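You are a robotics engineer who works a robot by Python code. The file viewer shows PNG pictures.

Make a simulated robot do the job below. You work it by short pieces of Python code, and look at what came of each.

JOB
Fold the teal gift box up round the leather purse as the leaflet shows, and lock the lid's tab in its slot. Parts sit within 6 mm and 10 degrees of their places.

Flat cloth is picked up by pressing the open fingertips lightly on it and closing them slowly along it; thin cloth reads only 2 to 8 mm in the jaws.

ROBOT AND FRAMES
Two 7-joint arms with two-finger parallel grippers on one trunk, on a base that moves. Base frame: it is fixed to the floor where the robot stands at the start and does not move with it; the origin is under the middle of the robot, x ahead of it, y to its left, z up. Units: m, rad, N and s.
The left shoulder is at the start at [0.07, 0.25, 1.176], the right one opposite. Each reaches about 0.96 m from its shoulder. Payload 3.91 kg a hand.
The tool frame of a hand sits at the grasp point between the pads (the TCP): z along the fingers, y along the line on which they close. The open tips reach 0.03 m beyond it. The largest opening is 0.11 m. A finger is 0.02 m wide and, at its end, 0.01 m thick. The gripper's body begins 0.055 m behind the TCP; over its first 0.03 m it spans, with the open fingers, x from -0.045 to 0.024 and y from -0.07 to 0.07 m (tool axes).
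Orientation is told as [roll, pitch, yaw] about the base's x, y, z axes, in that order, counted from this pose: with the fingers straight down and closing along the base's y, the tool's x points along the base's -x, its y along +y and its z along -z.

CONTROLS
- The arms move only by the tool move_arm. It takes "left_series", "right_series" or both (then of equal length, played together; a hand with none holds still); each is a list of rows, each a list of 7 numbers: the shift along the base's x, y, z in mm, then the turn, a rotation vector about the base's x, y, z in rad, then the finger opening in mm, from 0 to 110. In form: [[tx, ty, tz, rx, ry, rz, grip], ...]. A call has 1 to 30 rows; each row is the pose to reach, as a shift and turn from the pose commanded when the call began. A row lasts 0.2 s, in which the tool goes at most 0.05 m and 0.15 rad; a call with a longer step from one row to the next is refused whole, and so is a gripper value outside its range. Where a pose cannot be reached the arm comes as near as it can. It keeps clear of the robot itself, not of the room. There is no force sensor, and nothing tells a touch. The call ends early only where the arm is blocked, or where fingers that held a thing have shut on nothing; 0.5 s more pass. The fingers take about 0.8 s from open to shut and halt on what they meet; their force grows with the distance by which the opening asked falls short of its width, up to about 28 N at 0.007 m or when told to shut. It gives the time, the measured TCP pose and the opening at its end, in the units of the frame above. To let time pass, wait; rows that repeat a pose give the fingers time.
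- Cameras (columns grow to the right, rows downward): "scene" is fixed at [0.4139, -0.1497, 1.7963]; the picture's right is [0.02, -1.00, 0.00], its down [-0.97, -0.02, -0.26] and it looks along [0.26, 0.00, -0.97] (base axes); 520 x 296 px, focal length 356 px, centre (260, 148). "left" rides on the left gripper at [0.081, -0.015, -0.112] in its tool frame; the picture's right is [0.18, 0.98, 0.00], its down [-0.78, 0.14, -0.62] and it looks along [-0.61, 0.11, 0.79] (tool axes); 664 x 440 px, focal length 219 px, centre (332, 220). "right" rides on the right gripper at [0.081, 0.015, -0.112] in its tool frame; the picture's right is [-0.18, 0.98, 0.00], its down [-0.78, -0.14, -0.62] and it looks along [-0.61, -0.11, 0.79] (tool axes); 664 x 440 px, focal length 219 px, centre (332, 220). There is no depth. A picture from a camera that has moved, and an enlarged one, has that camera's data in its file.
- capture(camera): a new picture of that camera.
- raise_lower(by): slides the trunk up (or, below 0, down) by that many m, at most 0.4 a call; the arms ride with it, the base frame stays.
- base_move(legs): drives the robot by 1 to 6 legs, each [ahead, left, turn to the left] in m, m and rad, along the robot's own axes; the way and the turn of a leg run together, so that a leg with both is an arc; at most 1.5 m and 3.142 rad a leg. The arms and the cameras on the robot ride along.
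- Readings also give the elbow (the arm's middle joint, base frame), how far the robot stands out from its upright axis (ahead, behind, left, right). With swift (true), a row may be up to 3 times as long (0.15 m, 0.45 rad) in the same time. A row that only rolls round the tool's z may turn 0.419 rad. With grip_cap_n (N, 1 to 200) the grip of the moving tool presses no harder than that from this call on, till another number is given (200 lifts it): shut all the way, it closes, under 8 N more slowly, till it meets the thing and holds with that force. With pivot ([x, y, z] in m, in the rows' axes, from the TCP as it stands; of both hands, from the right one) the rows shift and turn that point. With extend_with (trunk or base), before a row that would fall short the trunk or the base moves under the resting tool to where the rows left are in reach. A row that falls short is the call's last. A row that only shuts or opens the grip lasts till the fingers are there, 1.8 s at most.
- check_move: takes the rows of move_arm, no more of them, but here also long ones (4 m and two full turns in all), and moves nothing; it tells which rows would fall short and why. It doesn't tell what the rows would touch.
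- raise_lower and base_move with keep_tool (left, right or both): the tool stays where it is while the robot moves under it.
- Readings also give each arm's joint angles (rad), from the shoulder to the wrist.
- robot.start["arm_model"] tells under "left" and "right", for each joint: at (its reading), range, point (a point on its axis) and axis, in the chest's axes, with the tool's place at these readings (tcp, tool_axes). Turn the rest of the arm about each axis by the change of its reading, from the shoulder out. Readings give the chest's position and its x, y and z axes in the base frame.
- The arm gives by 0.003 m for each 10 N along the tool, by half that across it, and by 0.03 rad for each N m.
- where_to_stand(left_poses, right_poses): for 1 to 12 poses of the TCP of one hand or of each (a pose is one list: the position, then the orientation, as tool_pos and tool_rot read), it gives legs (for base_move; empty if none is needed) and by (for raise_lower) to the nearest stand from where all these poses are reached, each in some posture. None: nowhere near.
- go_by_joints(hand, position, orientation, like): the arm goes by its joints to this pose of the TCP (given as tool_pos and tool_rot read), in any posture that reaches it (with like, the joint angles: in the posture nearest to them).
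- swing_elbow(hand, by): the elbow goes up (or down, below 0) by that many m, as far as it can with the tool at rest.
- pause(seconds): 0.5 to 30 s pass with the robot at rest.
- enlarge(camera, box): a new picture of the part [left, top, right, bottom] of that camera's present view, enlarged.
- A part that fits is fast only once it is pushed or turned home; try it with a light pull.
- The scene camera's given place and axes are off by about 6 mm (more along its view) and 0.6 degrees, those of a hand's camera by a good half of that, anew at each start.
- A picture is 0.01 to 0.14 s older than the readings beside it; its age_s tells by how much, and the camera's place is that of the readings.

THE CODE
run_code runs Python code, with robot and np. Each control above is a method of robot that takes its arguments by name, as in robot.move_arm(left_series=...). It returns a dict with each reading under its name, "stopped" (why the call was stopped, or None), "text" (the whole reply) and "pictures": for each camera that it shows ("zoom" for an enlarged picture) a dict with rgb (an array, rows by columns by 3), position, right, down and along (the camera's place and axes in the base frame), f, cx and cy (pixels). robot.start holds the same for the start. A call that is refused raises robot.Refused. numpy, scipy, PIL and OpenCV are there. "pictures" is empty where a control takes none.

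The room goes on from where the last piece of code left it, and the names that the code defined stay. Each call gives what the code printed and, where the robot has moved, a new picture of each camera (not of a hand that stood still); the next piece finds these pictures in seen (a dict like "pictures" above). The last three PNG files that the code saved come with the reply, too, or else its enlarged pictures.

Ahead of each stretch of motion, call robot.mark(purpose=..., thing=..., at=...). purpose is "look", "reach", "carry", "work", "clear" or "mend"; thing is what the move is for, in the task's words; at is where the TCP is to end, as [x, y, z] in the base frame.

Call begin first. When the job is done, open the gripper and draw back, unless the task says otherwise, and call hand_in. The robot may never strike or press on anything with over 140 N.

Request:
begin()

```text
The code runs in /workdir/runs/start0.
time_s: 0.0
left_tool_pos: [0.416, 0.0793, 1.0863]
left_tool_rot: [-0.002, 0.003, 0.001]
left_opening: 0.1097
left_joint angles: [1.389, 0.466, -1.068, 2.171, 1.672, -2.009, 1.686]
left_elbow: [0.4322, 0.4146, 1.1204]
right_tool_pos: [0.419, -0.2751, 1.1462]
right_tool_rot: [0.002, 0.001, 0.001]
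right_opening: 0.1101
right_joint angles: [1.518, 1.03, -0.988, 2.215, -1.253, 2.011, -1.894]
right_elbow: [0.2891, -0.586, 1.1735]
trunk travel left (down, up): [-0.611, 0.329]
robot x, y, heading: [-0.0007, 0.0003, 0.002]
stands out: [0.502, 0.29, 0.493, 0.666]
chest position: [0.0043, -0.0009, 1.1759]
chest axes: [[1.0, 0.0, -0.0035], [0.0, 1.0, 0.0008], [0.0035, -0.0008, 1.0]]
at 0 s; pictures: scene, right, left
```

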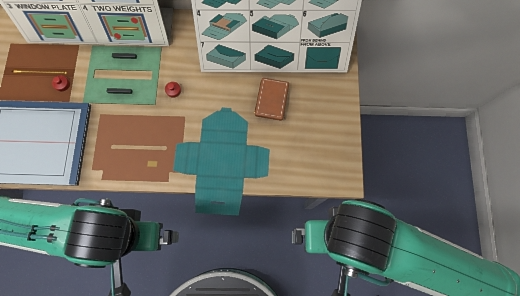

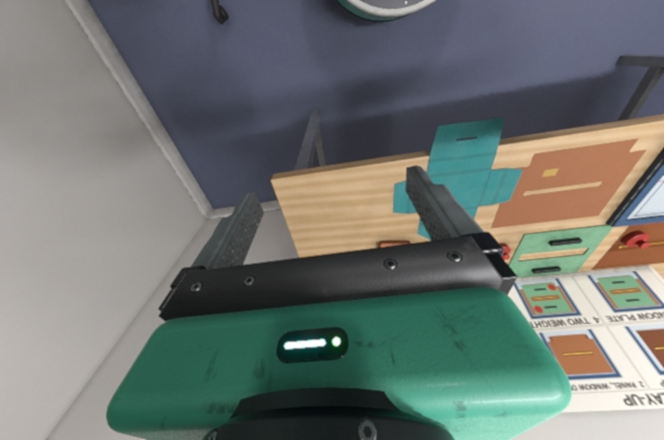

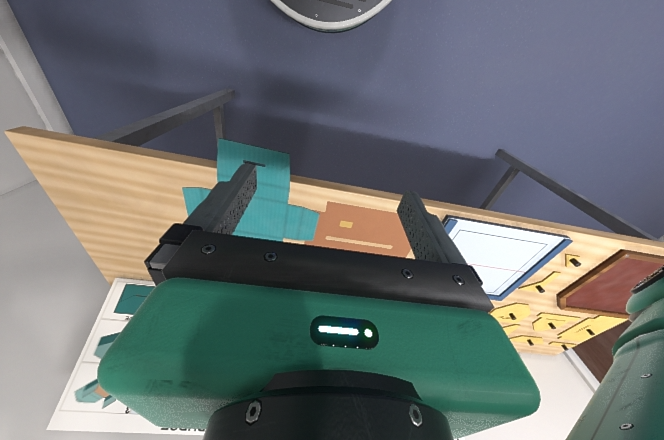

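```python
print(robot.start.keys())
print(robot.start['arm_model'])
from PIL import Image
def save(p,name): Image.fromarray(p['rgb']).save(name)
r=robot.enlarge(camera='scene',box=[185,0,365,80]); save(r['pictures']['zoom'],'a.png'); print(r['text'])
r=robot.enlarge(camera='scene',box=[160,70,310,225]); save(r['pictures']['zoom'],'b.png'); print({k:v for k,v in r['pictures']['zoom'].items() if k!='rgb'})
```

```text
dict_keys(['stopped', 'text', 'time_s', 'left_tool_pos', 'left_tool_rot', 'left_opening', 'left_joint angles', 'left_elbow', 'right_tool_pos', 'right_tool_rot', 'right_opening', 'right_joint angles', 'right_elbow', 'trunk travel left (down, up)', 'robot x, y, heading', 'stands out', 'chest position', 'chest axes', 'pictures', 'arm_model'])
{'left': {'at': [1.38858, 0.46565, -1.06832, 2.17049, 1.67133, -2.00835, 1.68512], 'range': [[-1.15192, 2.96706], [-0.40143, 2.56563], [-2.56563, 2.56563], [0.03491, 2.51327], [-2.86234, 2.86234], [-2.00713, 2.00713], [-3.00197, 3.00197]], 'point': [[0.0659, 0.1754, 0.0004], [0.0659, 0.251, 0.0004], [0.1714, 0.3048, -0.0187], [0.427, 0.4149, -0.0552], [0.4343, 0.307, -0.0031], [0.4077, 0.0806, 0.1035], [0.408, 0.0806, 0.0485]], 'axis': [[0.0, -1.0, 0.0008], [0.1777, 0.0008, 0.9841], [-0.8793, -0.4489, 0.1592], [0.0571, -0.431, -0.9005], [0.1059, 0.8995, -0.4238], [-0.9935, 0.1141, -0.0062], [-0.0061, 0.0008, 1.0]], 'slides': [False, False, False, False, False, False, False], 'tcp': [0.4089, 0.0805, -0.0865], 'tool_axes': [[-1.0, -0.0001, -0.0061], [-0.0001, 1.0, -0.0008], [0.0061, -0.0008, -1.0]]}, 'right': {'at': [1.51879, 1.03027, -0.98855, 2.21412, -1.25227, 2.00975, -1.89455], 'range': [[-1.15192, 2.96706], [-0.40143, 2.56563], [-2.56563, 2.56563], [0.03491, 2.51327], [-2.86234, 2.86234], [-2.00713, 2.00713], [-3.00197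, 3.00197]], 'point': [[0.0659, -0.1734, 0.0007], [0.0659, -0.249, 0.0008], [0.1275, -0.3519, -0.0021], [0.2863, -0.5834, 0.0014], [0.3372, -0.4903, 0.0576], [0.409, -0.2743, 0.1647], [0.4093, -0.2743, 0.1097]], 'axis': [[0.0, -1.0, 0.0008], [-0.0484, -0.0008, -0.9988], [0.514, -0.8575, -0.0242], [-0.4305, -0.2823, 0.8573], [0.2853, 0.8586, 0.4259], [-0.9481, 0.318, -0.0061], [0.0061, -0.0009, -1.0]], 'slides': [False, False, False, False, False, False, False], 'tcp': [0.4101, -0.2745, -0.0253], 'tool_axes': [[-1.0, 0.0, -0.0061], [0.0, 1.0, -0.0009], [0.0061, -0.0009, -1.0]]}}
2.89 times; it has an f, cx and cy of its own
{'position': array([ 0.4139, -0.1497,  1.7963]), 'right': array([ 0.0168, -0.9999,  0.    ]), 'down': array([-0.9656, -0.0163, -0.2594]), 'along': array([ 0.2594,  0.0044, -0.9658]), 'f': 680.0, 'cx': 307.7, 'cy': 149.0, 'age_s': 0.024}
at 0 s; pictures: a.png, b.png
```

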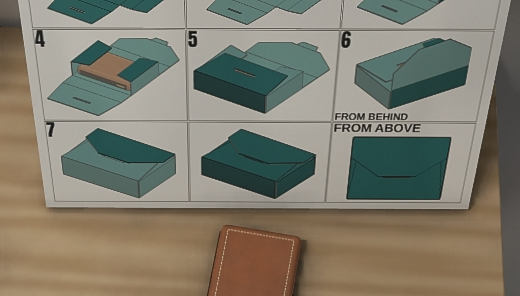

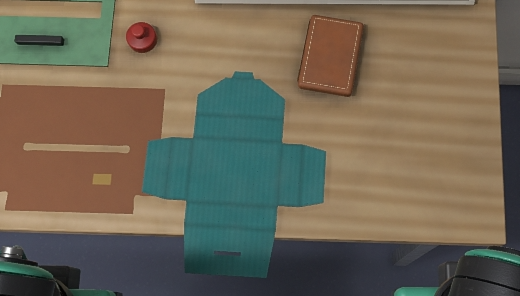

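```python
def zoom(cam,box,name,up=1):
    r=robot.enlarge(camera=cam,box=box); p=r['pictures']['zoom']
    im=Image.fromarray(p['rgb'])
    if up!=1: im=im.resize((int(im.width*up),int(im.height*up)),Image.LANCZOS)
    im.save(name); return p
z1=zoom('scene',[190,0,280,50],'a.png',2)
z2=zoom('scene',[270,0,360,50],'b.png',2)
z3=zoom('left',[30,270,230,440],'c.png',1.5)
```

```text
at 0 s; pictures: a.png, b.png, c.png
```

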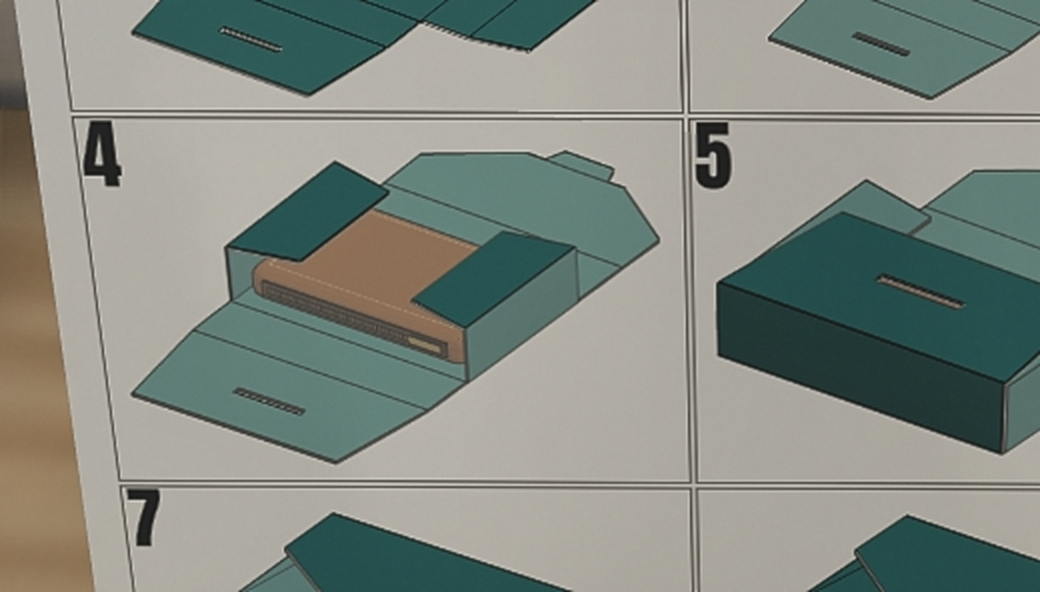

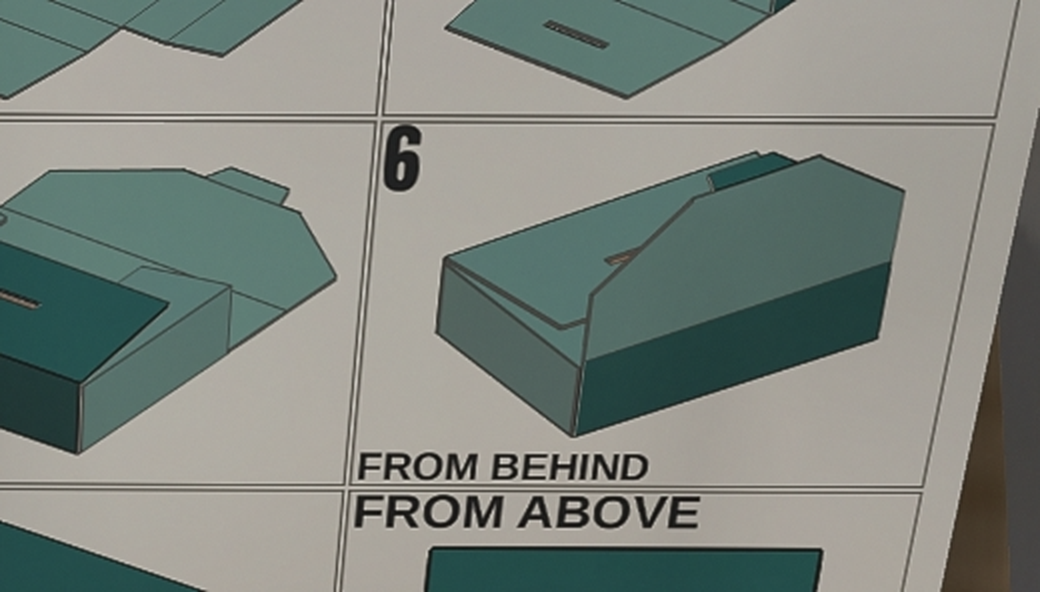

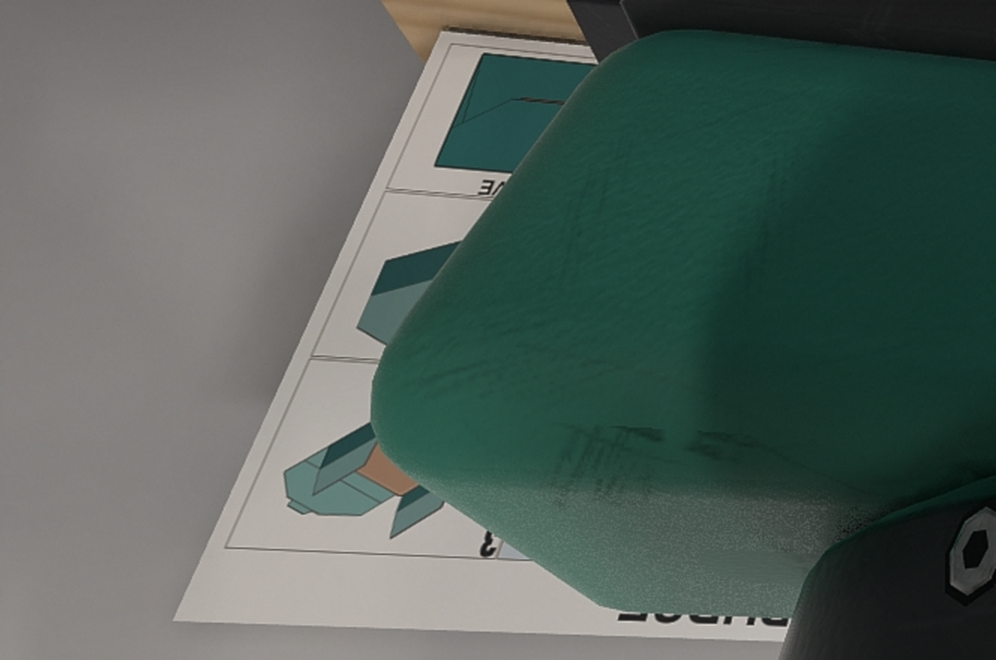

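```python
z1=zoom('scene',[195,35,300,78],'a.png',2)
z2=zoom('scene',[170,100,276,160],'b.png',2)
z3=zoom('scene',[170,160,276,220],'c.png',2)
```

```text
at 0 s; pictures: a.png, b.png, c.png
```

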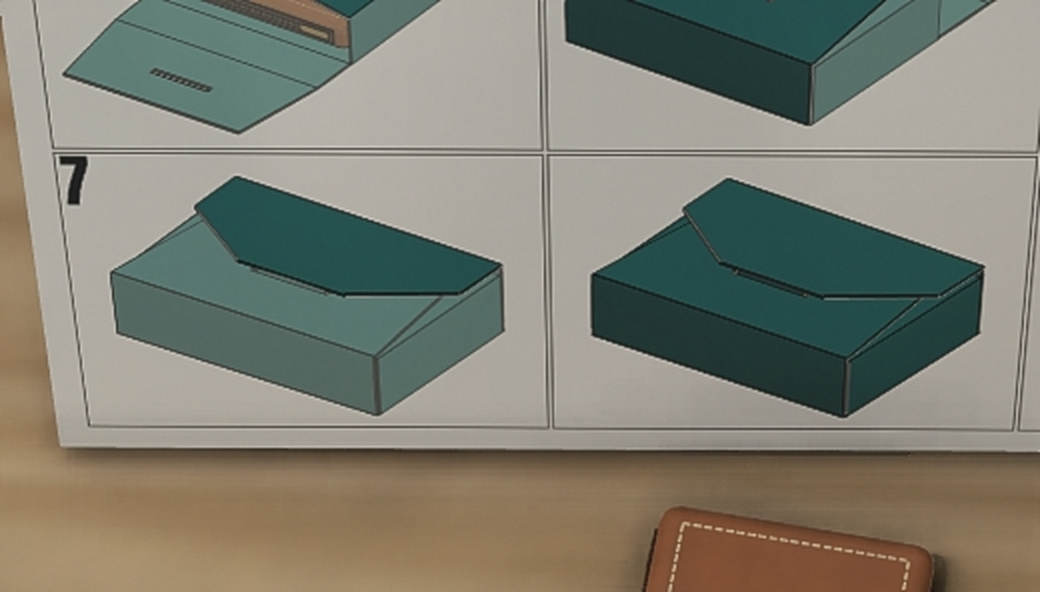

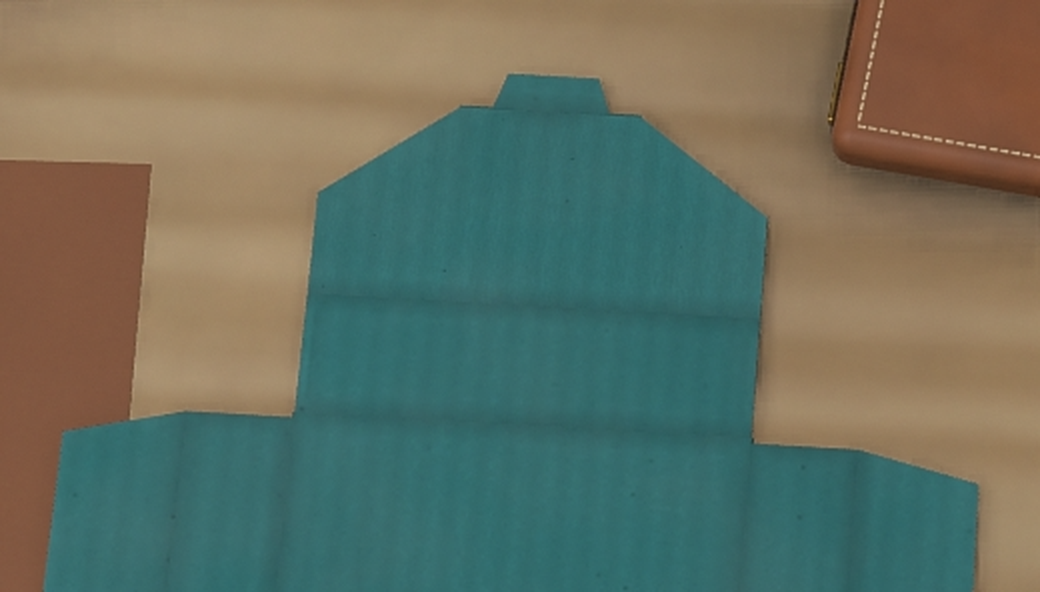

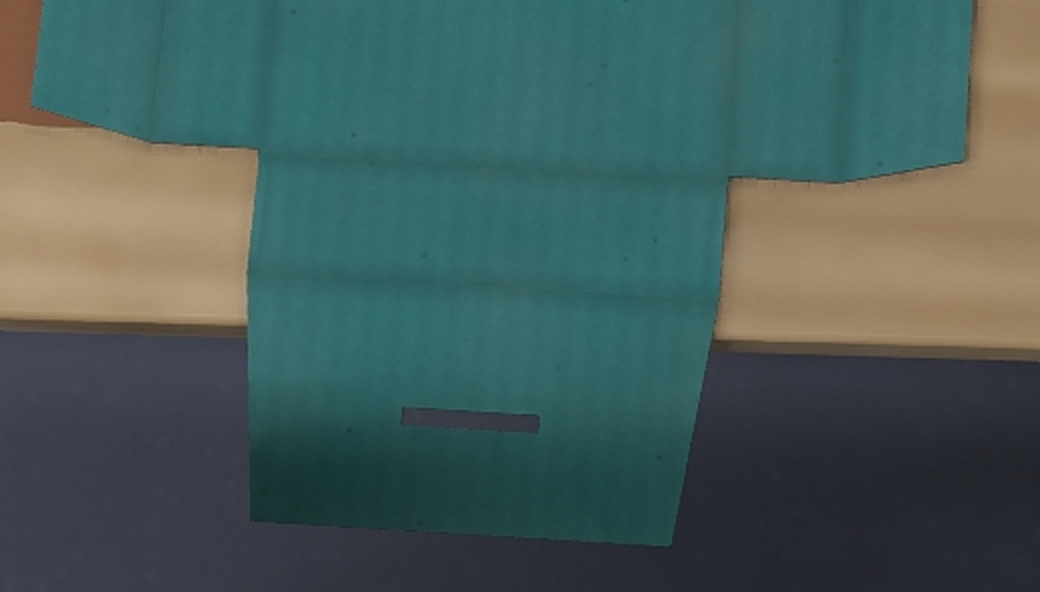

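```python
zr=zoom('right',[380,105,560,245],'a.png',1.5)
zl=zoom('left',[170,125,350,250],'b.png',1.5)
zs=zoom('scene',[240,70,310,125],'c.png',2)
for z in (zr,zl,zs): print({k:v for k,v in z.items() if k!='rgb'}, z['rgb'].shape)
```

```text
{'position': array([ 0.3382, -0.2608,  1.258 ]), 'right': array([ 0.1774,  0.9841, -0.0014]), 'down': array([ 0.7757, -0.139 ,  0.6157]), 'along': array([ 0.6057, -0.1103, -0.7881]), 'f': 689.3, 'cx': -101.7, 'cy': 361.4, 'age_s': 0.039} (440, 664, 3)
{'position': array([0.3359, 0.0626, 1.1988]), 'right': array([-0.1788,  0.9839,  0.0015]), 'down': array([0.7769, 0.1402, 0.6139]), 'along': array([ 0.6038,  0.1109, -0.7894]), 'f': 772.0, 'cx': 585.4, 'cy': 334.4, 'age_s': 0.037} (440, 664, 3)
{'position': array([ 0.4139, -0.1497,  1.7963]), 'right': array([ 0.0168, -0.9999,  0.    ]), 'down': array([-0.9656, -0.0163, -0.2594]), 'along': array([ 0.2594,  0.0044, -0.9658]), 'f': 1916.4, 'cx': 179.3, 'cy': 419.8, 'age_s': 0.024} (296, 520, 3)
at 0 s; pictures: a.png, b.png, c.png
```

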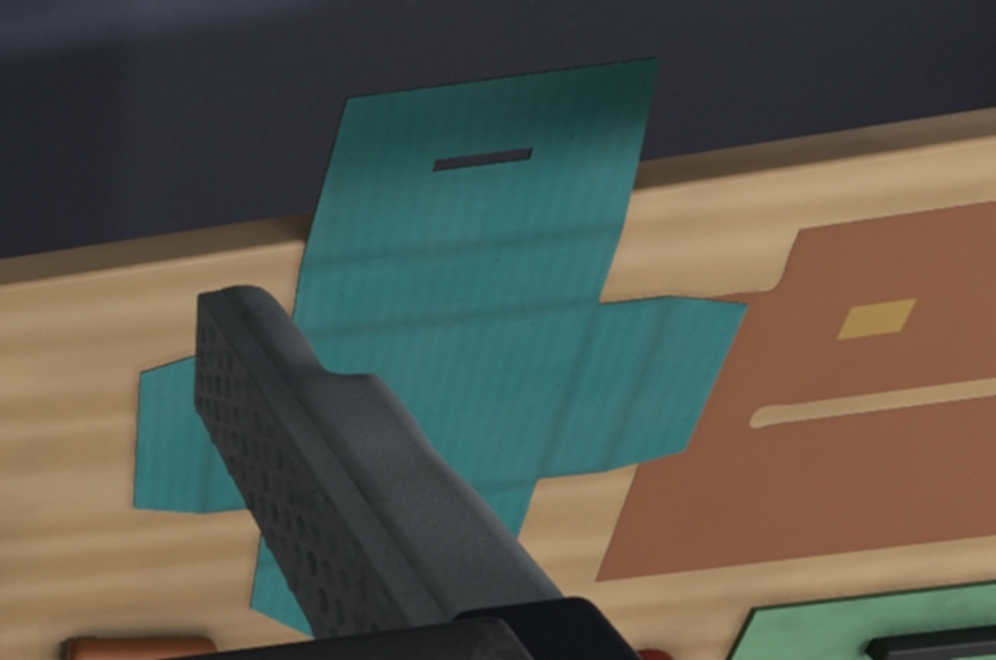

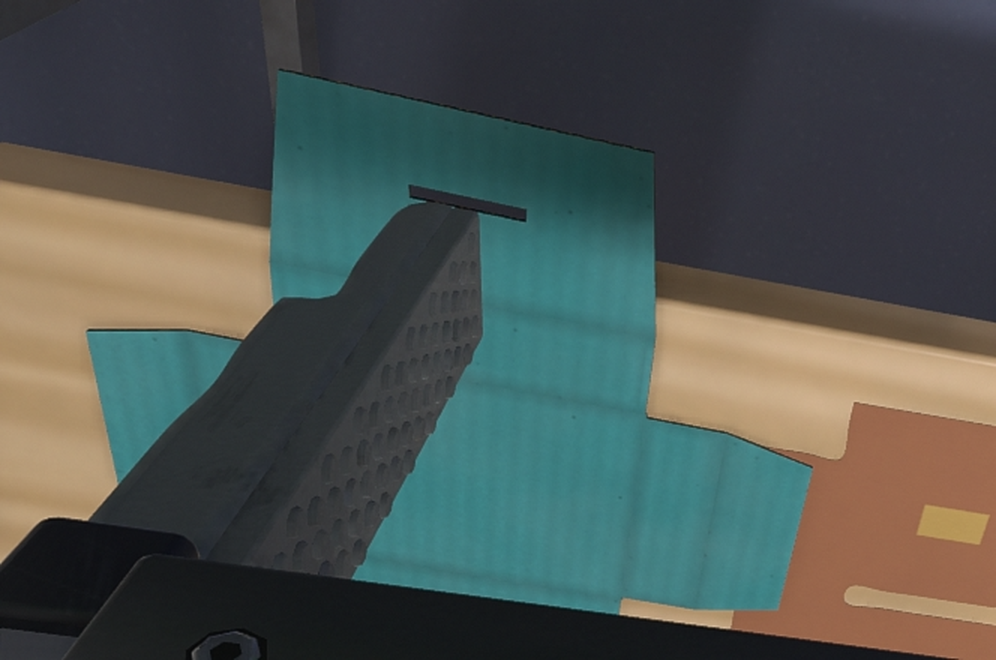

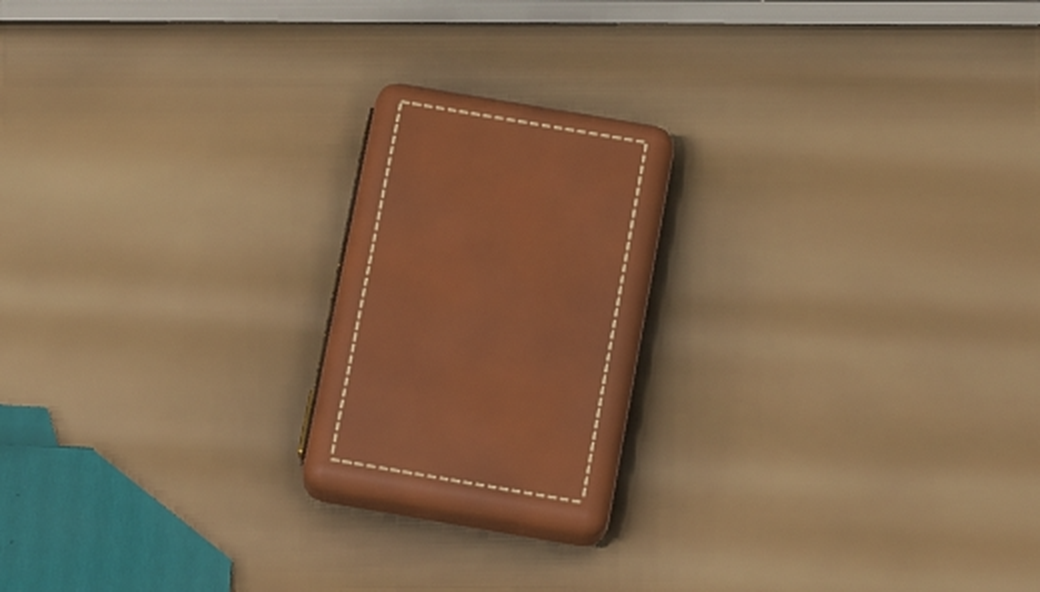

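```python
def ray(p,uv,up=1):
    u,v=(uv[0])/up,(uv[1])/up
    d=np.array(p['along'])+np.array(p['right'])*(u-p['cx'])/p['f']+np.array(p['down'])*(v-p['cy'])/p['f']
    return np.array(p['position']),d/np.linalg.norm(d)
def tri(*rays):
    A=np.zeros((3,3));b=np.zeros(3)
    for o,d in rays:
        M=np.eye(3)-np.outer(d,d);A+=M;b+=M@o
    x=np.linalg.solve(A,b)
    return x,[round(1000*np.linalg.norm((np.eye(3)-np.outer(d,d))@(x-o)),1) for o,d in rays]
def onz(r,z):
    o,d=r; return o+d*(z-o[2])/d[2]
def proj(p,X,up=1):
    v=np.array(X)-p['position']; w=v@p['along']
    return np.array([p['cx']+p['f']*(v@p['right'])/w,p['cy']+p['f']*(v@p['down'])/w])*up
np.set_printoptions(precision=4,suppress=True,linewidth=160)
S2,S3=z2,z3
obs={'frontL':((S3,(251,521)),(658,57),(655,153)),
'frontR':((S3,(672,547)),(346,98),(279,69)),
'baseNL':((S3,(259,150)),(599,303),(647,417)),
'wallLN':((S3,(152,143)),(668,295),(727,433)),
'flapLN':((S3,(31,105)),(748,304),(812,466)),
'flapLF':((S2,(63,433)),(685,451),(779,609)),
'baseFL':((S2,(295,417)),(537,479),(622,598)),
'flapRN':((S3,(965,160)),(140,372),(87,330)),
'slotL':((S3,(401,425)),(532,148),(526,210)),
'slotR':((S3,(539,433)),(434,160),(409,185)),
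}
for k,(s,r_,l_) in obs.items():
    a=ray(s[0],s[1],2);b=ray(zr,r_,1.5);c=ray(zl,l_,1.5)
    print(k,tri(a,b,c),tri(b,c))
```

```text
frontL (array([0.4868, 0.0204, 0.8402]), [np.float64(3.5), np.float64(1.1), np.float64(3.0)]) (array([0.4841, 0.0185, 0.8432]), [np.float64(0.6), np.float64(0.6)])
frontR (array([ 0.4809, -0.0934,  0.8414]), [np.float64(4.0), np.float64(1.1), np.float64(3.3)]) (array([ 0.4781, -0.0943,  0.8439]), [np.float64(0.8), np.float64(0.8)])
baseNL (array([0.5885, 0.0243, 0.8401]), [np.float64(3.6), np.float64(1.4), np.float64(3.4)]) (array([0.5842, 0.022 , 0.8442]), [np.float64(0.6), np.float64(0.6)])
wallLN (array([0.5908, 0.0542, 0.8386]), [np.float64(3.3), np.float64(1.2), np.float64(3.1)]) (array([0.587 , 0.0515, 0.8424]), [np.float64(0.3), np.float64(0.3)])
flapLN (array([0.6006, 0.0884, 0.8393]), [np.float64(3.6), np.float64(1.3), np.float64(3.8)]) (array([0.5957, 0.0848, 0.8442]), [np.float64(0.8), np.float64(0.8)])
flapLF (array([0.6766, 0.0853, 0.8397]), [np.float64(3.2), np.float64(0.9), np.float64(3.4)]) (array([0.6717, 0.0819, 0.8439]), [np.float64(0.7), np.float64(0.7)])
baseFL (array([0.682 , 0.0195, 0.8396]), [np.float64(3.5), np.float64(1.2), np.float64(3.5)]) (array([0.6769, 0.0169, 0.8436]), [np.float64(0.4), np.float64(0.4)])
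flapRN (array([ 0.5876, -0.1716,  0.8401]), [np.float64(4.6), np.float64(1.3), np.float64(4.1)]) (array([ 0.5831, -0.1721,  0.8438]), [np.float64(0.9), np.float64(0.9)])
slotL (array([ 0.5129, -0.0194,  0.842 ]), [np.float64(3.8), np.float64(1.0), np.float64(3.3)]) (array([ 0.51  , -0.0212,  0.8448]), [np.float64(0.7), np.float64(0.7)])
slotR (array([ 0.5111, -0.0566,  0.8419]), [np.float64(3.8), np.float64(1.1), np.float64(3.2)]) (array([ 0.5081, -0.058 ,  0.8447]), [np.float64(0.7), np.float64(0.7)])
at 0 s; pictures: none, as the robot has not moved
```

```python
pts2={'tabTL':(509,74),'tabTR':(599,78),'tabBL':(493,107),'tabBR':(609,114),'lidTL':(461,106),'lidTR':(640,115),'lidSL':(319,193),'lidSR':(767,217),'lidCL':(309,291),'lidCR':(761,319),
'bFL':(295,417),'bFR':(753,443),'wLF':(184,411),'wRF':(861,450),'fLF':(63,433),'fRF':(978,485)}
pts3={'fLN':(31,105),'wLN':(152,143),'bNL':(259,150),'bNR':(728,177),'wRN':(839,183),'fRN':(965,160),'frCL':(248,272),'frCR':(720,301),'frL':(251,521),'frR':(672,547),'s1':(403,407),'s2':(540,415),'s3':(539,433),'s4':(401,425),'tabledgeL':(0,318),'tabledgeR':(1039,348)}
P={}
for k,v in pts2.items(): P[k]=onz(ray(S2,v,2),0.841)
for k,v in pts3.items(): P[k]=onz(ray(S3,v,2),0.841)
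C=(P['bFL']+P['bFR']+P['bNL']+P['bNR'])/4
ey=(P['bFL']+P['bNL']-P['bFR']-P['bNR']+P['fLF']+P['fLN']-P['fRF']-P['fRN']);ey/=np.linalg.norm(ey);ex=np.cross(ey,[0,0,1])
print(C,np.degrees(np.arctan2(ex[1],ex[0])))
for k,v in P.items(): print(k,v,np.round([1000*(v-C)@ex,1000*(v-C)@ey],1))
for zz in (0.841,0.865):
  print([onz(ray(zs,v,2),zz) for v in [(402,101),(646,143),(583,501),(332,459)]])
print([onz(ray(zs,v,2),0.855) for v in [(340,285),(642,335),(525,103),(455,522)]])
print([onz(ray(zs,v,2),0.841) for v in [(0,25),(1039,28)]])
```

```text
[ 0.6349 -0.0409  0.841 ] -2.415826242475296
tabTL [ 0.7892 -0.0341  0.841 ] [153.9  13.3]
tabTR [ 0.7884 -0.0604  0.841 ] [154.2 -13. ]
tabBL [ 0.7788 -0.0299  0.841 ] [143.3  17.1]
tabBR [ 0.7772 -0.0638  0.841 ] [143.2 -16.8]
lidTL [ 0.779  -0.0206  0.841 ] [143.1  26.4]
lidTR [ 0.7771 -0.0728  0.841 ] [143.4 -25.9]
lidSL [0.7515 0.0192 0.841 ] [114.  65.]
lidSR [ 0.7463 -0.1106  0.841 ] [114.3 -64.9]
lidCL [0.7217 0.0204 0.841 ] [84.1 64.9]
lidCR [ 0.7155 -0.1096  0.841 ] [ 83.4 -65.3]
bFL [0.684  0.0221 0.841 ] [46.5 65. ]
bFR [ 0.6786 -0.1083  0.841 ] [ 46.5 -65.5]
wLF [0.6853 0.0538 0.841 ] [46.4 96.7]
wRF [ 0.677 -0.139  0.841] [ 46.2 -96.2]
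fLF [0.6782 0.0877 0.841 ] [ 37.9 130.3]
fRF [ 0.6673 -0.1723  0.841 ] [  37.9 -129.9]
fLN [0.6028 0.0907 0.841 ] [-37.6 130.2]
wLN [0.5926 0.0563 0.841 ] [-46.3  95.3]
bNL [0.5912 0.0265 0.841 ] [-46.5  65.5]
bNR [ 0.5858 -0.1039  0.841 ] [-46.4 -65. ]
wRN [ 0.5846 -0.1346  0.841 ] [-46.3 -95.8]
fRN [ 0.5916 -0.1694  0.841 ] [ -37.8 -130.2]
frCL [0.5571 0.0273 0.841 ] [-80.6  64.9]
frCR [ 0.5513 -0.1026  0.841 ] [-80.9 -65.2]
frL [0.4896 0.0222 0.841 ] [-147.8   56.9]
frR [ 0.4846 -0.0916  0.841 ] [-148.  -57.]
s1 [ 0.5209 -0.0172  0.841 ] [-114.9   18.9]
s2 [ 0.5194 -0.0546  0.841 ] [-114.8  -18.5]
s3 [ 0.5145 -0.0545  0.841 ] [-119.7  -18.7]
s4 [ 0.516  -0.0169  0.841 ] [-119.7   19. ]
tabledgeL [0.5433 0.0945 0.841 ] [-97.2 131.4]
tabledgeR [ 0.5399 -0.1902  0.841 ] [ -88.6 -153.2]
[array([ 0.8788, -0.1536,  0.841 ]), array([ 0.8675, -0.22  ,  0.841 ]), array([ 0.7641, -0.2031,  0.841 ]), array([ 0.7748, -0.1365,  0.841 ])]
[array([ 0.8671, -0.1535,  0.865 ]), array([ 0.8561, -0.2182,  0.865 ]), array([ 0.7553, -0.2018,  0.865 ]), array([ 0.7658, -0.1369,  0.865 ])]
[array([ 0.8185, -0.1379,  0.855 ]), array([ 0.8057, -0.2178,  0.855 ]), array([ 0.8719, -0.1866,  0.855 ]), array([ 0.7527, -0.169 ,  0.855 ])]
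[array([ 0.8996, -0.0433,  0.841 ]), array([ 0.9035, -0.3276,  0.841 ])]
at 0 s; pictures: none, as the robot has not moved
```

```python
f1=zoom('right',[380,150,510,260],'a.png',1.5)
f2=zoom('right',[170,180,300,290],'b.png',1.5)
e1=zoom('left',[270,185,340,250],'c.png',1.5)
```

```text
at 0 s; pictures: a.png, b.png, c.png
```

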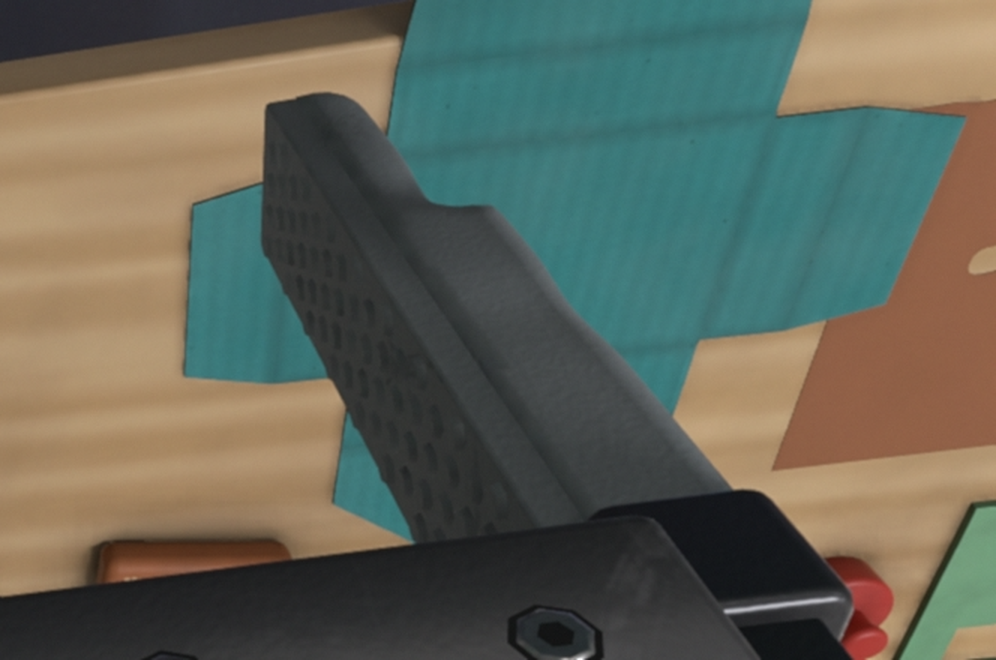

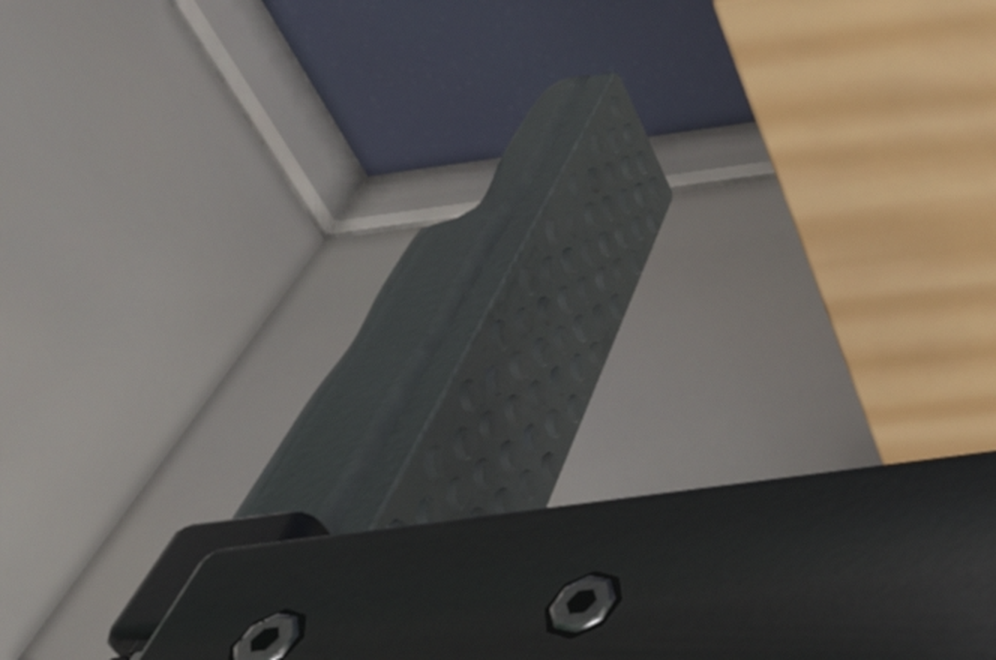

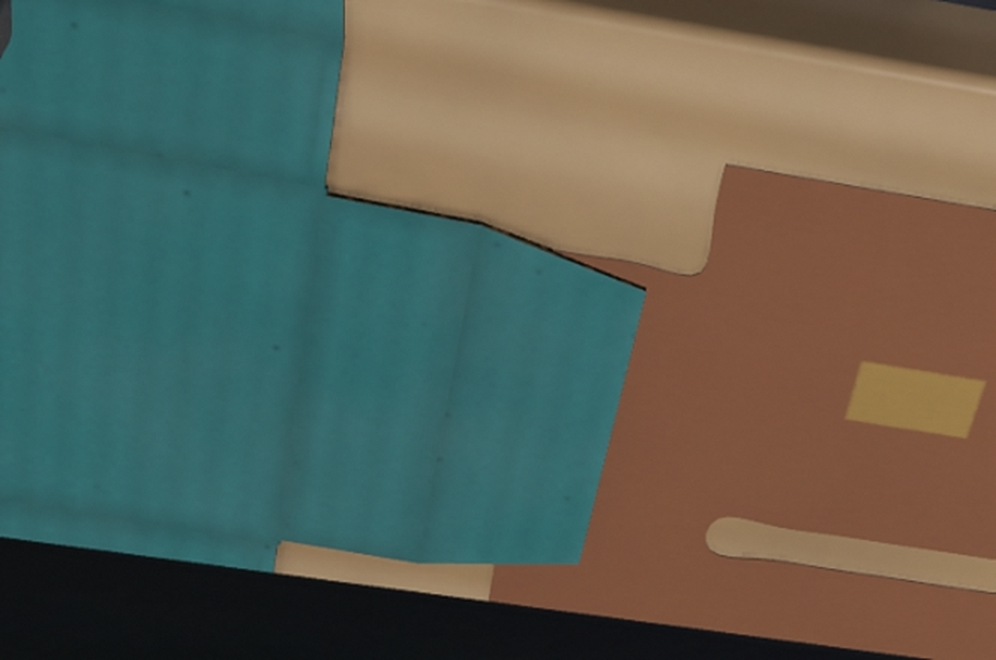

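```python
from scipy.spatial.transform import Rotation as Rot, Slerp
import cv2
R0=np.diag([-1.,1,-1])
def rpy2R(r): return Rot.from_euler('xyz',r).as_matrix()@R0
def R2rpy(R): return Rot.from_matrix(R@R0.T).as_euler('xyz')
def rv(ax,deg): ax=np.array(ax,float); return Rot.from_rotvec(ax/np.linalg.norm(ax)*np.radians(deg)).as_matrix()
def pose(r,h): return np.array(r[h+'_tool_pos']),rpy2R(r[h+'_tool_rot'])
st=robot.start
print(st['left_tool_pos'],st['left_tool_rot'])
def toolplane(p,uv,up,T,y):
    o,d=ray(p,uv,up); o=T[1].T@(o-T[0]); d=T[1].T@d
    return 1000*(o+d*(y-o[1])/d[1])
T=pose(st,'right')
for p,uv,y in [(f1,(266,103),.055),(f1,(262,245),.055),(f1,(535,525),.055),(f1,(415,542),.055),(f2,(617,71),-.055),(f2,(673,194),-.055),(f2,(370,528),-.055),(f2,(549,507),-.055)]:
    print(toolplane(p,uv,1.5,T,y))
g1=zoom('left',[215,150,290,205],'a.png',1.5)
g2=zoom('left',[375,180,450,235],'b.png',1.5)
r=robot.capture(camera='left'); print(r.keys(), r['text'])
# leaflet corners
print(onz(ray(z3,(0,0),2),0.84))
lf=zoom('left',[30,270,230,440],'c.png',1.5)
a=onz(ray(lf,(441,31),1.5),0.845); print(a)
o,d=ray(lf,(174,620),1.5); print(o+d*(a[1]-o[1])/d[1])
```

```text
[0.416, 0.0793, 1.0863] [-0.002, 0.003, 0.001]
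[ 4.657  55.     37.0832]
[-15.3226  55.      36.9996]
[  5.7154  55.     -39.0003]
[-15.0235  55.     -19.2282]
[ 10.7928 -55.      24.9221]
[ -7.6508 -55.      24.7957]
[ 10.6715 -55.     -44.4794]
[ -8.6406 -55.     -26.1403]
dict_keys(['stopped', 'text', 'taken', 'pictures']) taken
[0.6328 0.1021 0.84  ]
[ 0.8908 -0.4013  0.845 ]
[ 1.0433 -0.4013  1.1073]
at 0 s; pictures: a.png, b.png, c.png
```

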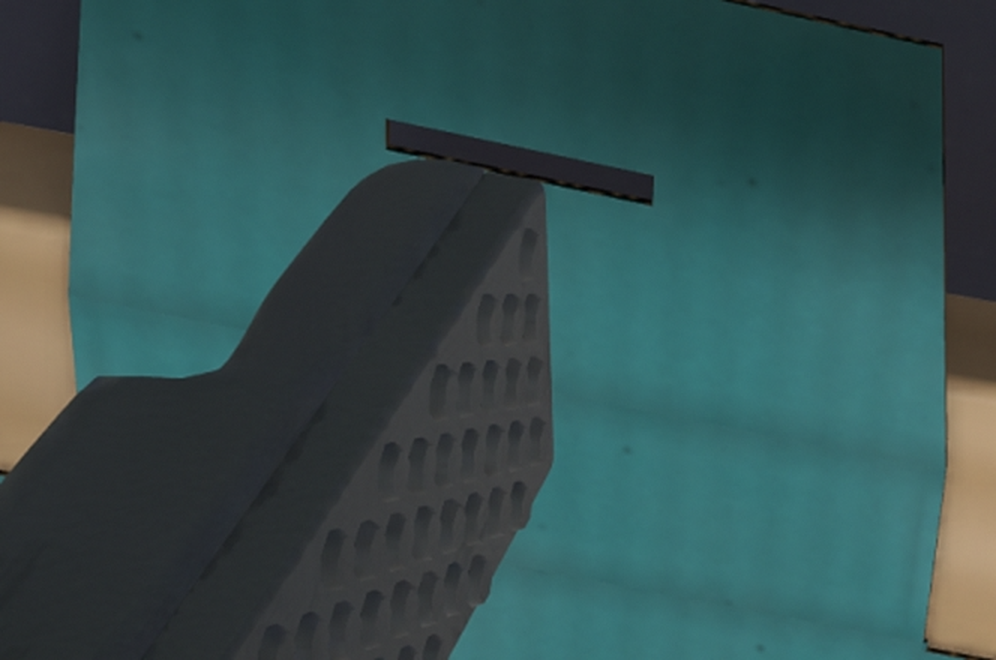

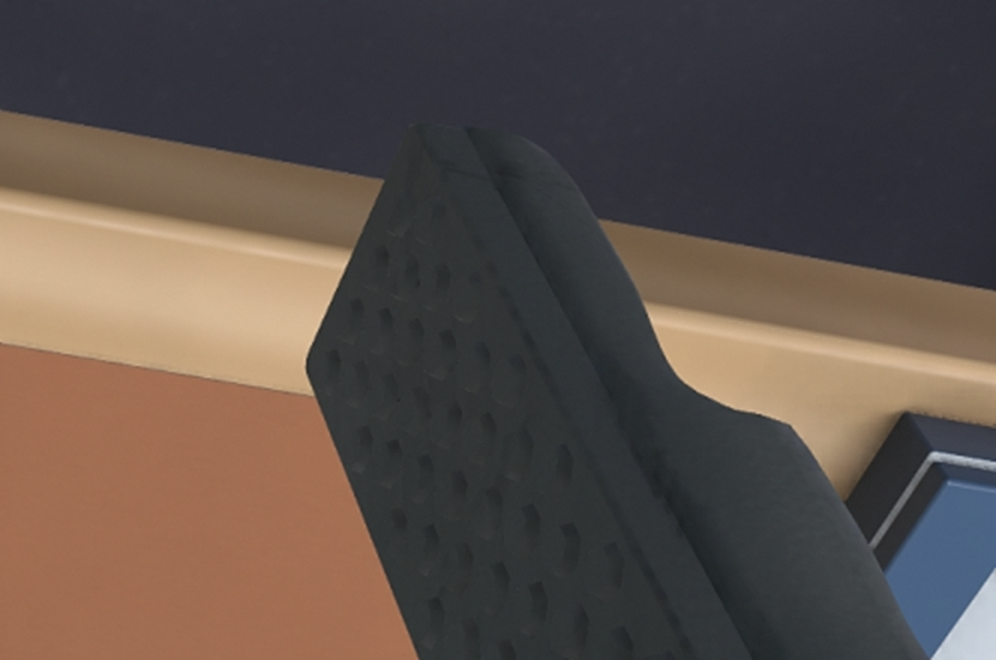

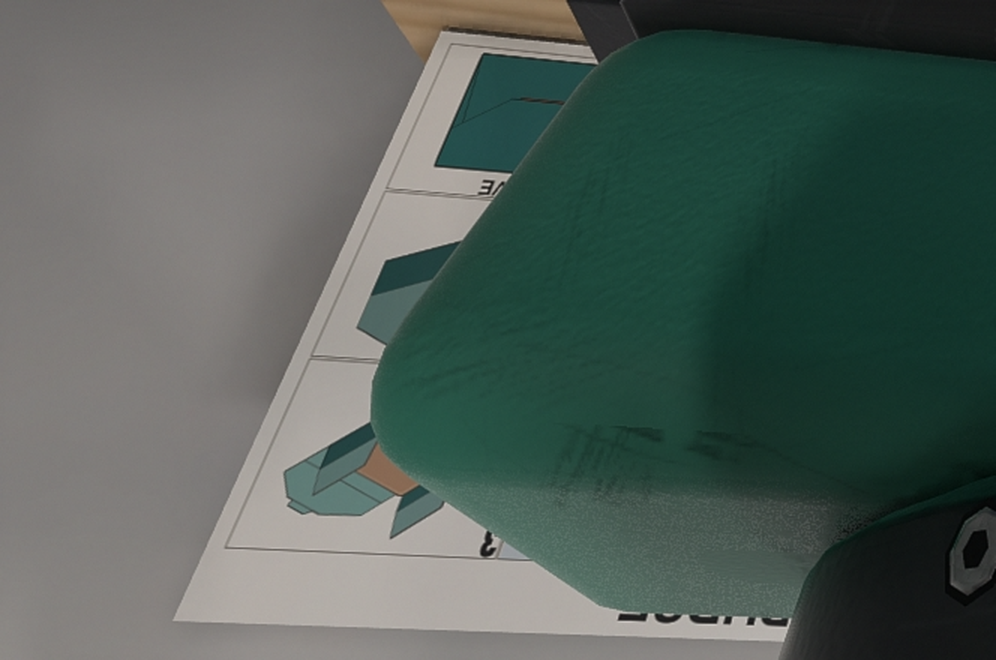

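```python
from scipy.optimize import least_squares
OBS=[]   # (cam,pic,uv,up,name)
TOBS=[]  # (cam,pic,uv,up,worldpoint)
for k,(s,r_,l_) in obs.items():
    OBS+= [('scene',s[0],s[1],2,k),('right',zr,r_,1.5,k),('left',zl,l_,1.5,k)]
TR=pose(st,'right');TL=pose(st,'left')
w=0.0097;tz=0.0298
for p,uv,t in [(f1,(266,103),(w,.055,tz)),(f1,(262,245),(-w,.055,tz)),(f2,(617,71),(w,-.055,tz)),(f2,(673,194),(-w,-.055,tz))]: TOBS.append(('right',p,uv,1.5,TR[0]+TR[1]@np.array(t)))
for p,uv,t in [(g1,(545,184),(w,-.055,tz)),(g1,(554,466),(-w,-.055,tz)),(g2,(413,122),(w,.055,tz)),(g2,(305,366),(-w,.055,tz))]: TOBS.append(('left',p,uv,1.5,TL[0]+TL[1]@np.array(t)))
CAL={c:np.zeros(6) for c in ('scene','left','right')}
def fix(cam,p,cal=None):
    d=(cal or CAL)[cam]
    Rn=np.array([p['right'],p['down'],p['along']]).T
    R=Rn@Rot.from_rotvec(d[3:]).as_matrix()
    q=dict(p);q.update(position=np.array(p['position'])+Rn@d[:3],right=R[:,0],down=R[:,1],along=R[:,2]);return q
def ba(verbose=True):
    names=sorted({o[4] for o in OBS})
    X0=[tri(*[ray(fix(o[0],o[1]),o[2],o[3]) for o in OBS if o[4]==n])[0] for n in names]
    cams=list(CAL)
    def res(x):
        cal={c:x[6*i:6*i+6] for i,c in enumerate(cams)};X=dict(zip(names,x[18:].reshape(-1,3)));out=[]
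        for c,p,uv,up,n in OBS+TOBS:
            sig=(0.0006 if c=='scene' else 0.002)
            out+=list((proj(fix(c,p,cal),X[n] if isinstance(n,str) else n)-np.array(uv)/up)/p['f']/sig)
        for c in cams:
            s=np.array([.005,.005,.008,.008,.008,.008]) if c=='scene' else np.array([.003]*3+[.005]*3)
            out+=list(cal[c]/s)
        return np.array(out)
    s=least_squares(res,np.r_[np.concatenate([CAL[c] for c in cams]),np.ravel(X0)],x_scale=1e-3)
    for i,c in enumerate(cams): CAL[c]=s.x[6*i:6*i+6]
    X=dict(zip(names,s.x[18:].reshape(-1,3)))
    if verbose:
        print('rms',np.sqrt(np.mean(s.fun**2)),'max',np.abs(s.fun).max());print(CAL)
        for n in names: print(n,X[n])
    return X
X=ba()
AM=st['arm_model']
def fk(h,q):
    m=AM[h];R=np.eye(3);t=np.zeros(3);pts=[]
    for i in range(7):
        a=np.array(m['axis'][i]);p=np.array(m['point'][i]);pts.append(R@p+t)
        Ri=Rot.from_rotvec(a/np.linalg.norm(a)*(q[i]-m['at'][i])).as_matrix()
        t=R@(p-Ri@p)+t;R=R@Ri
    return R@np.array(m['tcp'])+t,R@np.array(m['tool_axes']).T,np.array(pts)
def ik(h,p,R,chest,q0):
    rg=np.array(AM[h]['range']);q0=np.clip(q0,rg[:,0]+.02,rg[:,1]-.02)
    def f(q):
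        a,b,_=fk(h,q);return np.r_[(a+chest-p)*100,Rot.from_matrix(b@R.T).as_rotvec()*30,(q-q0)*.03,(q-rg.mean(1))*.02]
    s=least_squares(f,q0,bounds=(rg[:,0]+.01,rg[:,1]-.01));return s.x,np.linalg.norm(s.fun[:6]),fk(h,s.x)[2][3]+chest
ch=np.array([.134,-.05,1.176])
def ori(yaw,az=0,lean=0):  # wrist leans toward azimuth az
    return rv([-np.sin(np.radians(az)),np.cos(np.radians(az)),0],lean)@rv([0,0,1],yaw)@R0
for h,seq in (('left',[((.808,-.18,.875),ori(-9)),((.63,-.043,.876),ori(88)),((.627,-.128,.87),ori(88)),((.627,-.1,.88),ori(88,88,45)),((.637,.12,.87),ori(88,88,50)),((.5,.02,.84),ori(88,88,50)),((.5,.0,.84),ori(88,135,50)),((.6,.0,.9),ori(88,88,60))]),
              ('right',[((.635,.04,.87),ori(-92)),((.635,.01,.88),ori(-92,-92,45)),((.625,-.21,.87),ori(-92,-92,50)),((.78,-.05,.87),ori(-2)),((.72,-.05,.96),ori(-2)),((.74,-.07,.9),ori(-92,-92,45))])):
    q=np.array(st[h+'_joint angles'])
    for p,R in seq:
        q,e,el=ik(h,np.array(p),R,ch,q);print(h,p,q.round(2),round(e,3),el)
```

```text
rms 0.3333864292611267 max 0.8280379579597502
{'scene': array([ 0.0002,  0.0031,  0.0031, -0.0056,  0.0004,  0.0043]), 'left': array([ 0.0019, -0.0001, -0.0025, -0.001 ,  0.0026, -0.0035]), 'right': array([ 0.0013, -0.0011, -0.0004,  0.0017,  0.0034,  0.0004])}
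baseFL [0.6745 0.0196 0.8456]
baseNL [0.5825 0.0244 0.8459]
flapLF [0.669  0.0845 0.8461]
flapLN [0.5943 0.0879 0.8454]
flapRN [ 0.582  -0.1695  0.8453]
frontL [0.4822 0.0207 0.8452]
frontR [ 0.4766 -0.0921  0.846 ]
slotL [ 0.5081 -0.0187  0.8469]
slotR [ 0.5063 -0.0556  0.8468]
wallLN [0.5846 0.054  0.8445]
left (0.808, -0.18, 0.875) [ 1.23 -0.2  -1.21  0.79  1.03 -1.63  0.76] 0.0 [0.5685 0.1026 1.0548]
left (0.63, -0.043, 0.876) [ 0.85  0.23 -1.02  1.81  0.91 -2.    2.77] 0.0 [0.5022 0.2745 0.9242]
left (0.627, -0.128, 0.87) [ 0.85  0.02 -1.05  1.65  0.81 -2.    2.79] 0.0 [0.5071 0.1932 0.9196]
left (0.627, -0.1, 0.88) [ 0.48  0.17 -0.62  1.87  1.02 -1.54  2.47] 0.0 [0.397  0.2555 0.8321]
left (0.637, 0.12, 0.87) [ 0.33  0.58 -0.32  1.89  1.46 -1.52  2.16] 0.0 [0.3284 0.4138 0.8624]
left (0.5, 0.02, 0.84) [ 0.1   0.56 -0.51  2.23  1.2  -1.33  2.37] 0.0 [0.2516 0.4038 0.8349]
left (0.5, 0.0, 0.84) [-0.22  0.28 -0.53  2.43  0.25 -1.23  2.19] 0.0 [0.132  0.3    0.7943]
left (0.6, 0.0, 0.9) [ 0.27  0.3  -0.33  2.01  1.32 -1.51  2.29] 0.0 [0.3205 0.3133 0.8114]
right (0.635, 0.04, 0.87) [ 1.25  0.12 -1.51  1.61 -1.89  1.61 -0.06] 0.0 [ 0.5799 -0.3264  1.0531]
right (0.635, 0.01, 0.88) [ 0.98  0.49 -1.3   1.86 -1.83  0.93 -0.33] 0.0 [ 0.5043 -0.4711  0.9815]
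right (0.625, -0.21, 0.87) [ 0.75  0.99 -1.06  1.96 -1.38  0.9  -0.92] 0.0 [ 0.3665 -0.6249  1.0141]
right (0.78, -0.05, 0.87) [ 1.4   0.21 -1.62  1.28 -1.71  1.44 -2.03] 0.0 [ 0.5894 -0.3638  1.1095]
right (0.72, -0.05, 0.96) [ 1.54  0.29 -1.61  1.55 -1.59  1.53 -1.85] 0.0 [ 0.5884 -0.3959  1.1669]
right (0.74, -0.07, 0.9) [ 1.18  0.59 -1.39  1.61 -1.41  0.89 -0.72] 0.0 [ 0.5196 -0.505   1.0511]
at 0 s; pictures: none, as the robot has not moved
```

```python
robot.mark(purpose='reach',thing='leather purse',at=[0.806,-0.178,0.877])
r=robot.base_move(legs=[[0.13,-0.05,0]]);print(r['text'])
LAST=r
CMD={h:[*pose(r,h),110.] for h in ('left','right')}
def sync(h): CMD[h][0],CMD[h][1]=pose(LAST,h)
def resample(h,wps,step,ang,n=None):
    W=[tuple(CMD[h])]+[(np.array(p,float),R,g) for p,R,g in wps]
    c=np.cumsum([0]+[max(np.linalg.norm(b[0]-a[0])/step,Rot.from_matrix(b[1]@a[1].T).magnitude()/ang,abs(b[2]-a[2])/25,1e-6) for a,b in zip(W,W[1:])])
    if n is None: return c[-1]
    wt=np.ones(n)
    if n>=4: wt[0]=wt[-1]=.5
    s=np.minimum(np.cumsum(wt)/wt.sum()*c[-1],c[-1])
    sl=Slerp(c,Rot.from_matrix([w[1] for w in W]))
    return [(np.array([np.interp(x,c,[w[0][i] for w in W]) for i in range(3)]),sl(x).as_matrix(),float(np.interp(x,c,[w[2] for w in W]))) for x in s]
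def rows(h,seq): return [[*map(float,1000*(p-CMD[h][0])),*map(float,Rot.from_matrix(R@CMD[h][1].T).as_rotvec()),float(g)] for p,R,g in seq]
def report(hs):
    for h in hs:
        p,R=pose(LAST,h)
        print(h,'pos',p,'rot',np.degrees(LAST[h+'_tool_rot']).round(1),'err mm',(1000*(p-CMD[h][0])).round(1),'deg',np.degrees(Rot.from_matrix(R@CMD[h][1].T).as_rotvec()).round(2),'open',LAST[h+'_opening'],'q',LAST[h+'_joint angles'],'elbow',LAST[h+'_elbow'])
def play(seqs,**kw):
    global LAST
    n=len(next(iter(seqs.values())))
    for i in range(0,n,30):
        r=robot.move_arm(**{h+'_series':rows(h,s[i:i+30]) for h,s in seqs.items()},**kw);LAST=r
        for h,s in seqs.items(): CMD[h]=list(s[i:i+30][-1])
        if r['stopped']:
            print('STOPPED',r['text']);report(seqs)
            for h in seqs: sync(h)
            raise RuntimeError(r['stopped'])
    print('t',r['time_s']);report(seqs);return r
def plan(step=0.035,ang=0.13,**hands):
    c=max(resample(h,w,step,ang) for h,w in hands.items());n=int(np.ceil(c));n=n+1 if n>=3 else n
    return {h:resample(h,w,step,ang,n) for h,w in hands.items()}
def go(step=0.035,ang=0.13,kw={},**hands): return play(plan(step,ang,**hands),**kw)
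Z=fix('scene',zs)
q=np.array([onz(ray(Z,v,2),0.869) for v in [(402,101),(646,143),(583,501),(332,459)]]);print(q,q.mean(0))
d=q[0]+q[1]-q[2]-q[3];print(np.degrees(np.arctan2(d[1],d[0])))
```

```text
time_s: 1.8
left_tool_pos: [0.5475, 0.0273, 1.0857]
left_tool_rot: [0.0, 0.004, 0.001]
left_opening: 0.1097
left_joint angles: [1.389, 0.466, -1.068, 2.168, 1.672, -2.009, 1.684]
left_elbow: [0.5613, 0.3637, 1.1211]
right_tool_pos: [0.549, -0.3276, 1.1468]
right_tool_rot: [0.004, 0.003, 0.001]
right_opening: 0.1101
right_joint angles: [1.518, 1.03, -0.99, 2.211, -1.253, 2.009, -1.895]
right_elbow: [0.4204, -0.636, 1.1764]
trunk travel left (down, up): [-0.611, 0.329]
robot x, y, heading: [0.1326, -0.049, -0.003]
stands out: [0.503, 0.29, 0.492, 0.666]
chest position: [0.1346, -0.0524, 1.1772]
chest axes: [[1.0, -0.0001, -0.0044], [0.0001, 1.0, 0.0012], [0.0044, -0.0012, 1.0]]
[[ 0.8547 -0.155   0.869 ]
 [ 0.8435 -0.219   0.869 ]
 [ 0.7442 -0.2023  0.869 ]
 [ 0.7547 -0.1381  0.869 ]] [ 0.7993 -0.1786  0.869 ]
-9.579686369310533
at 2 s; pictures: scene, right, left
```

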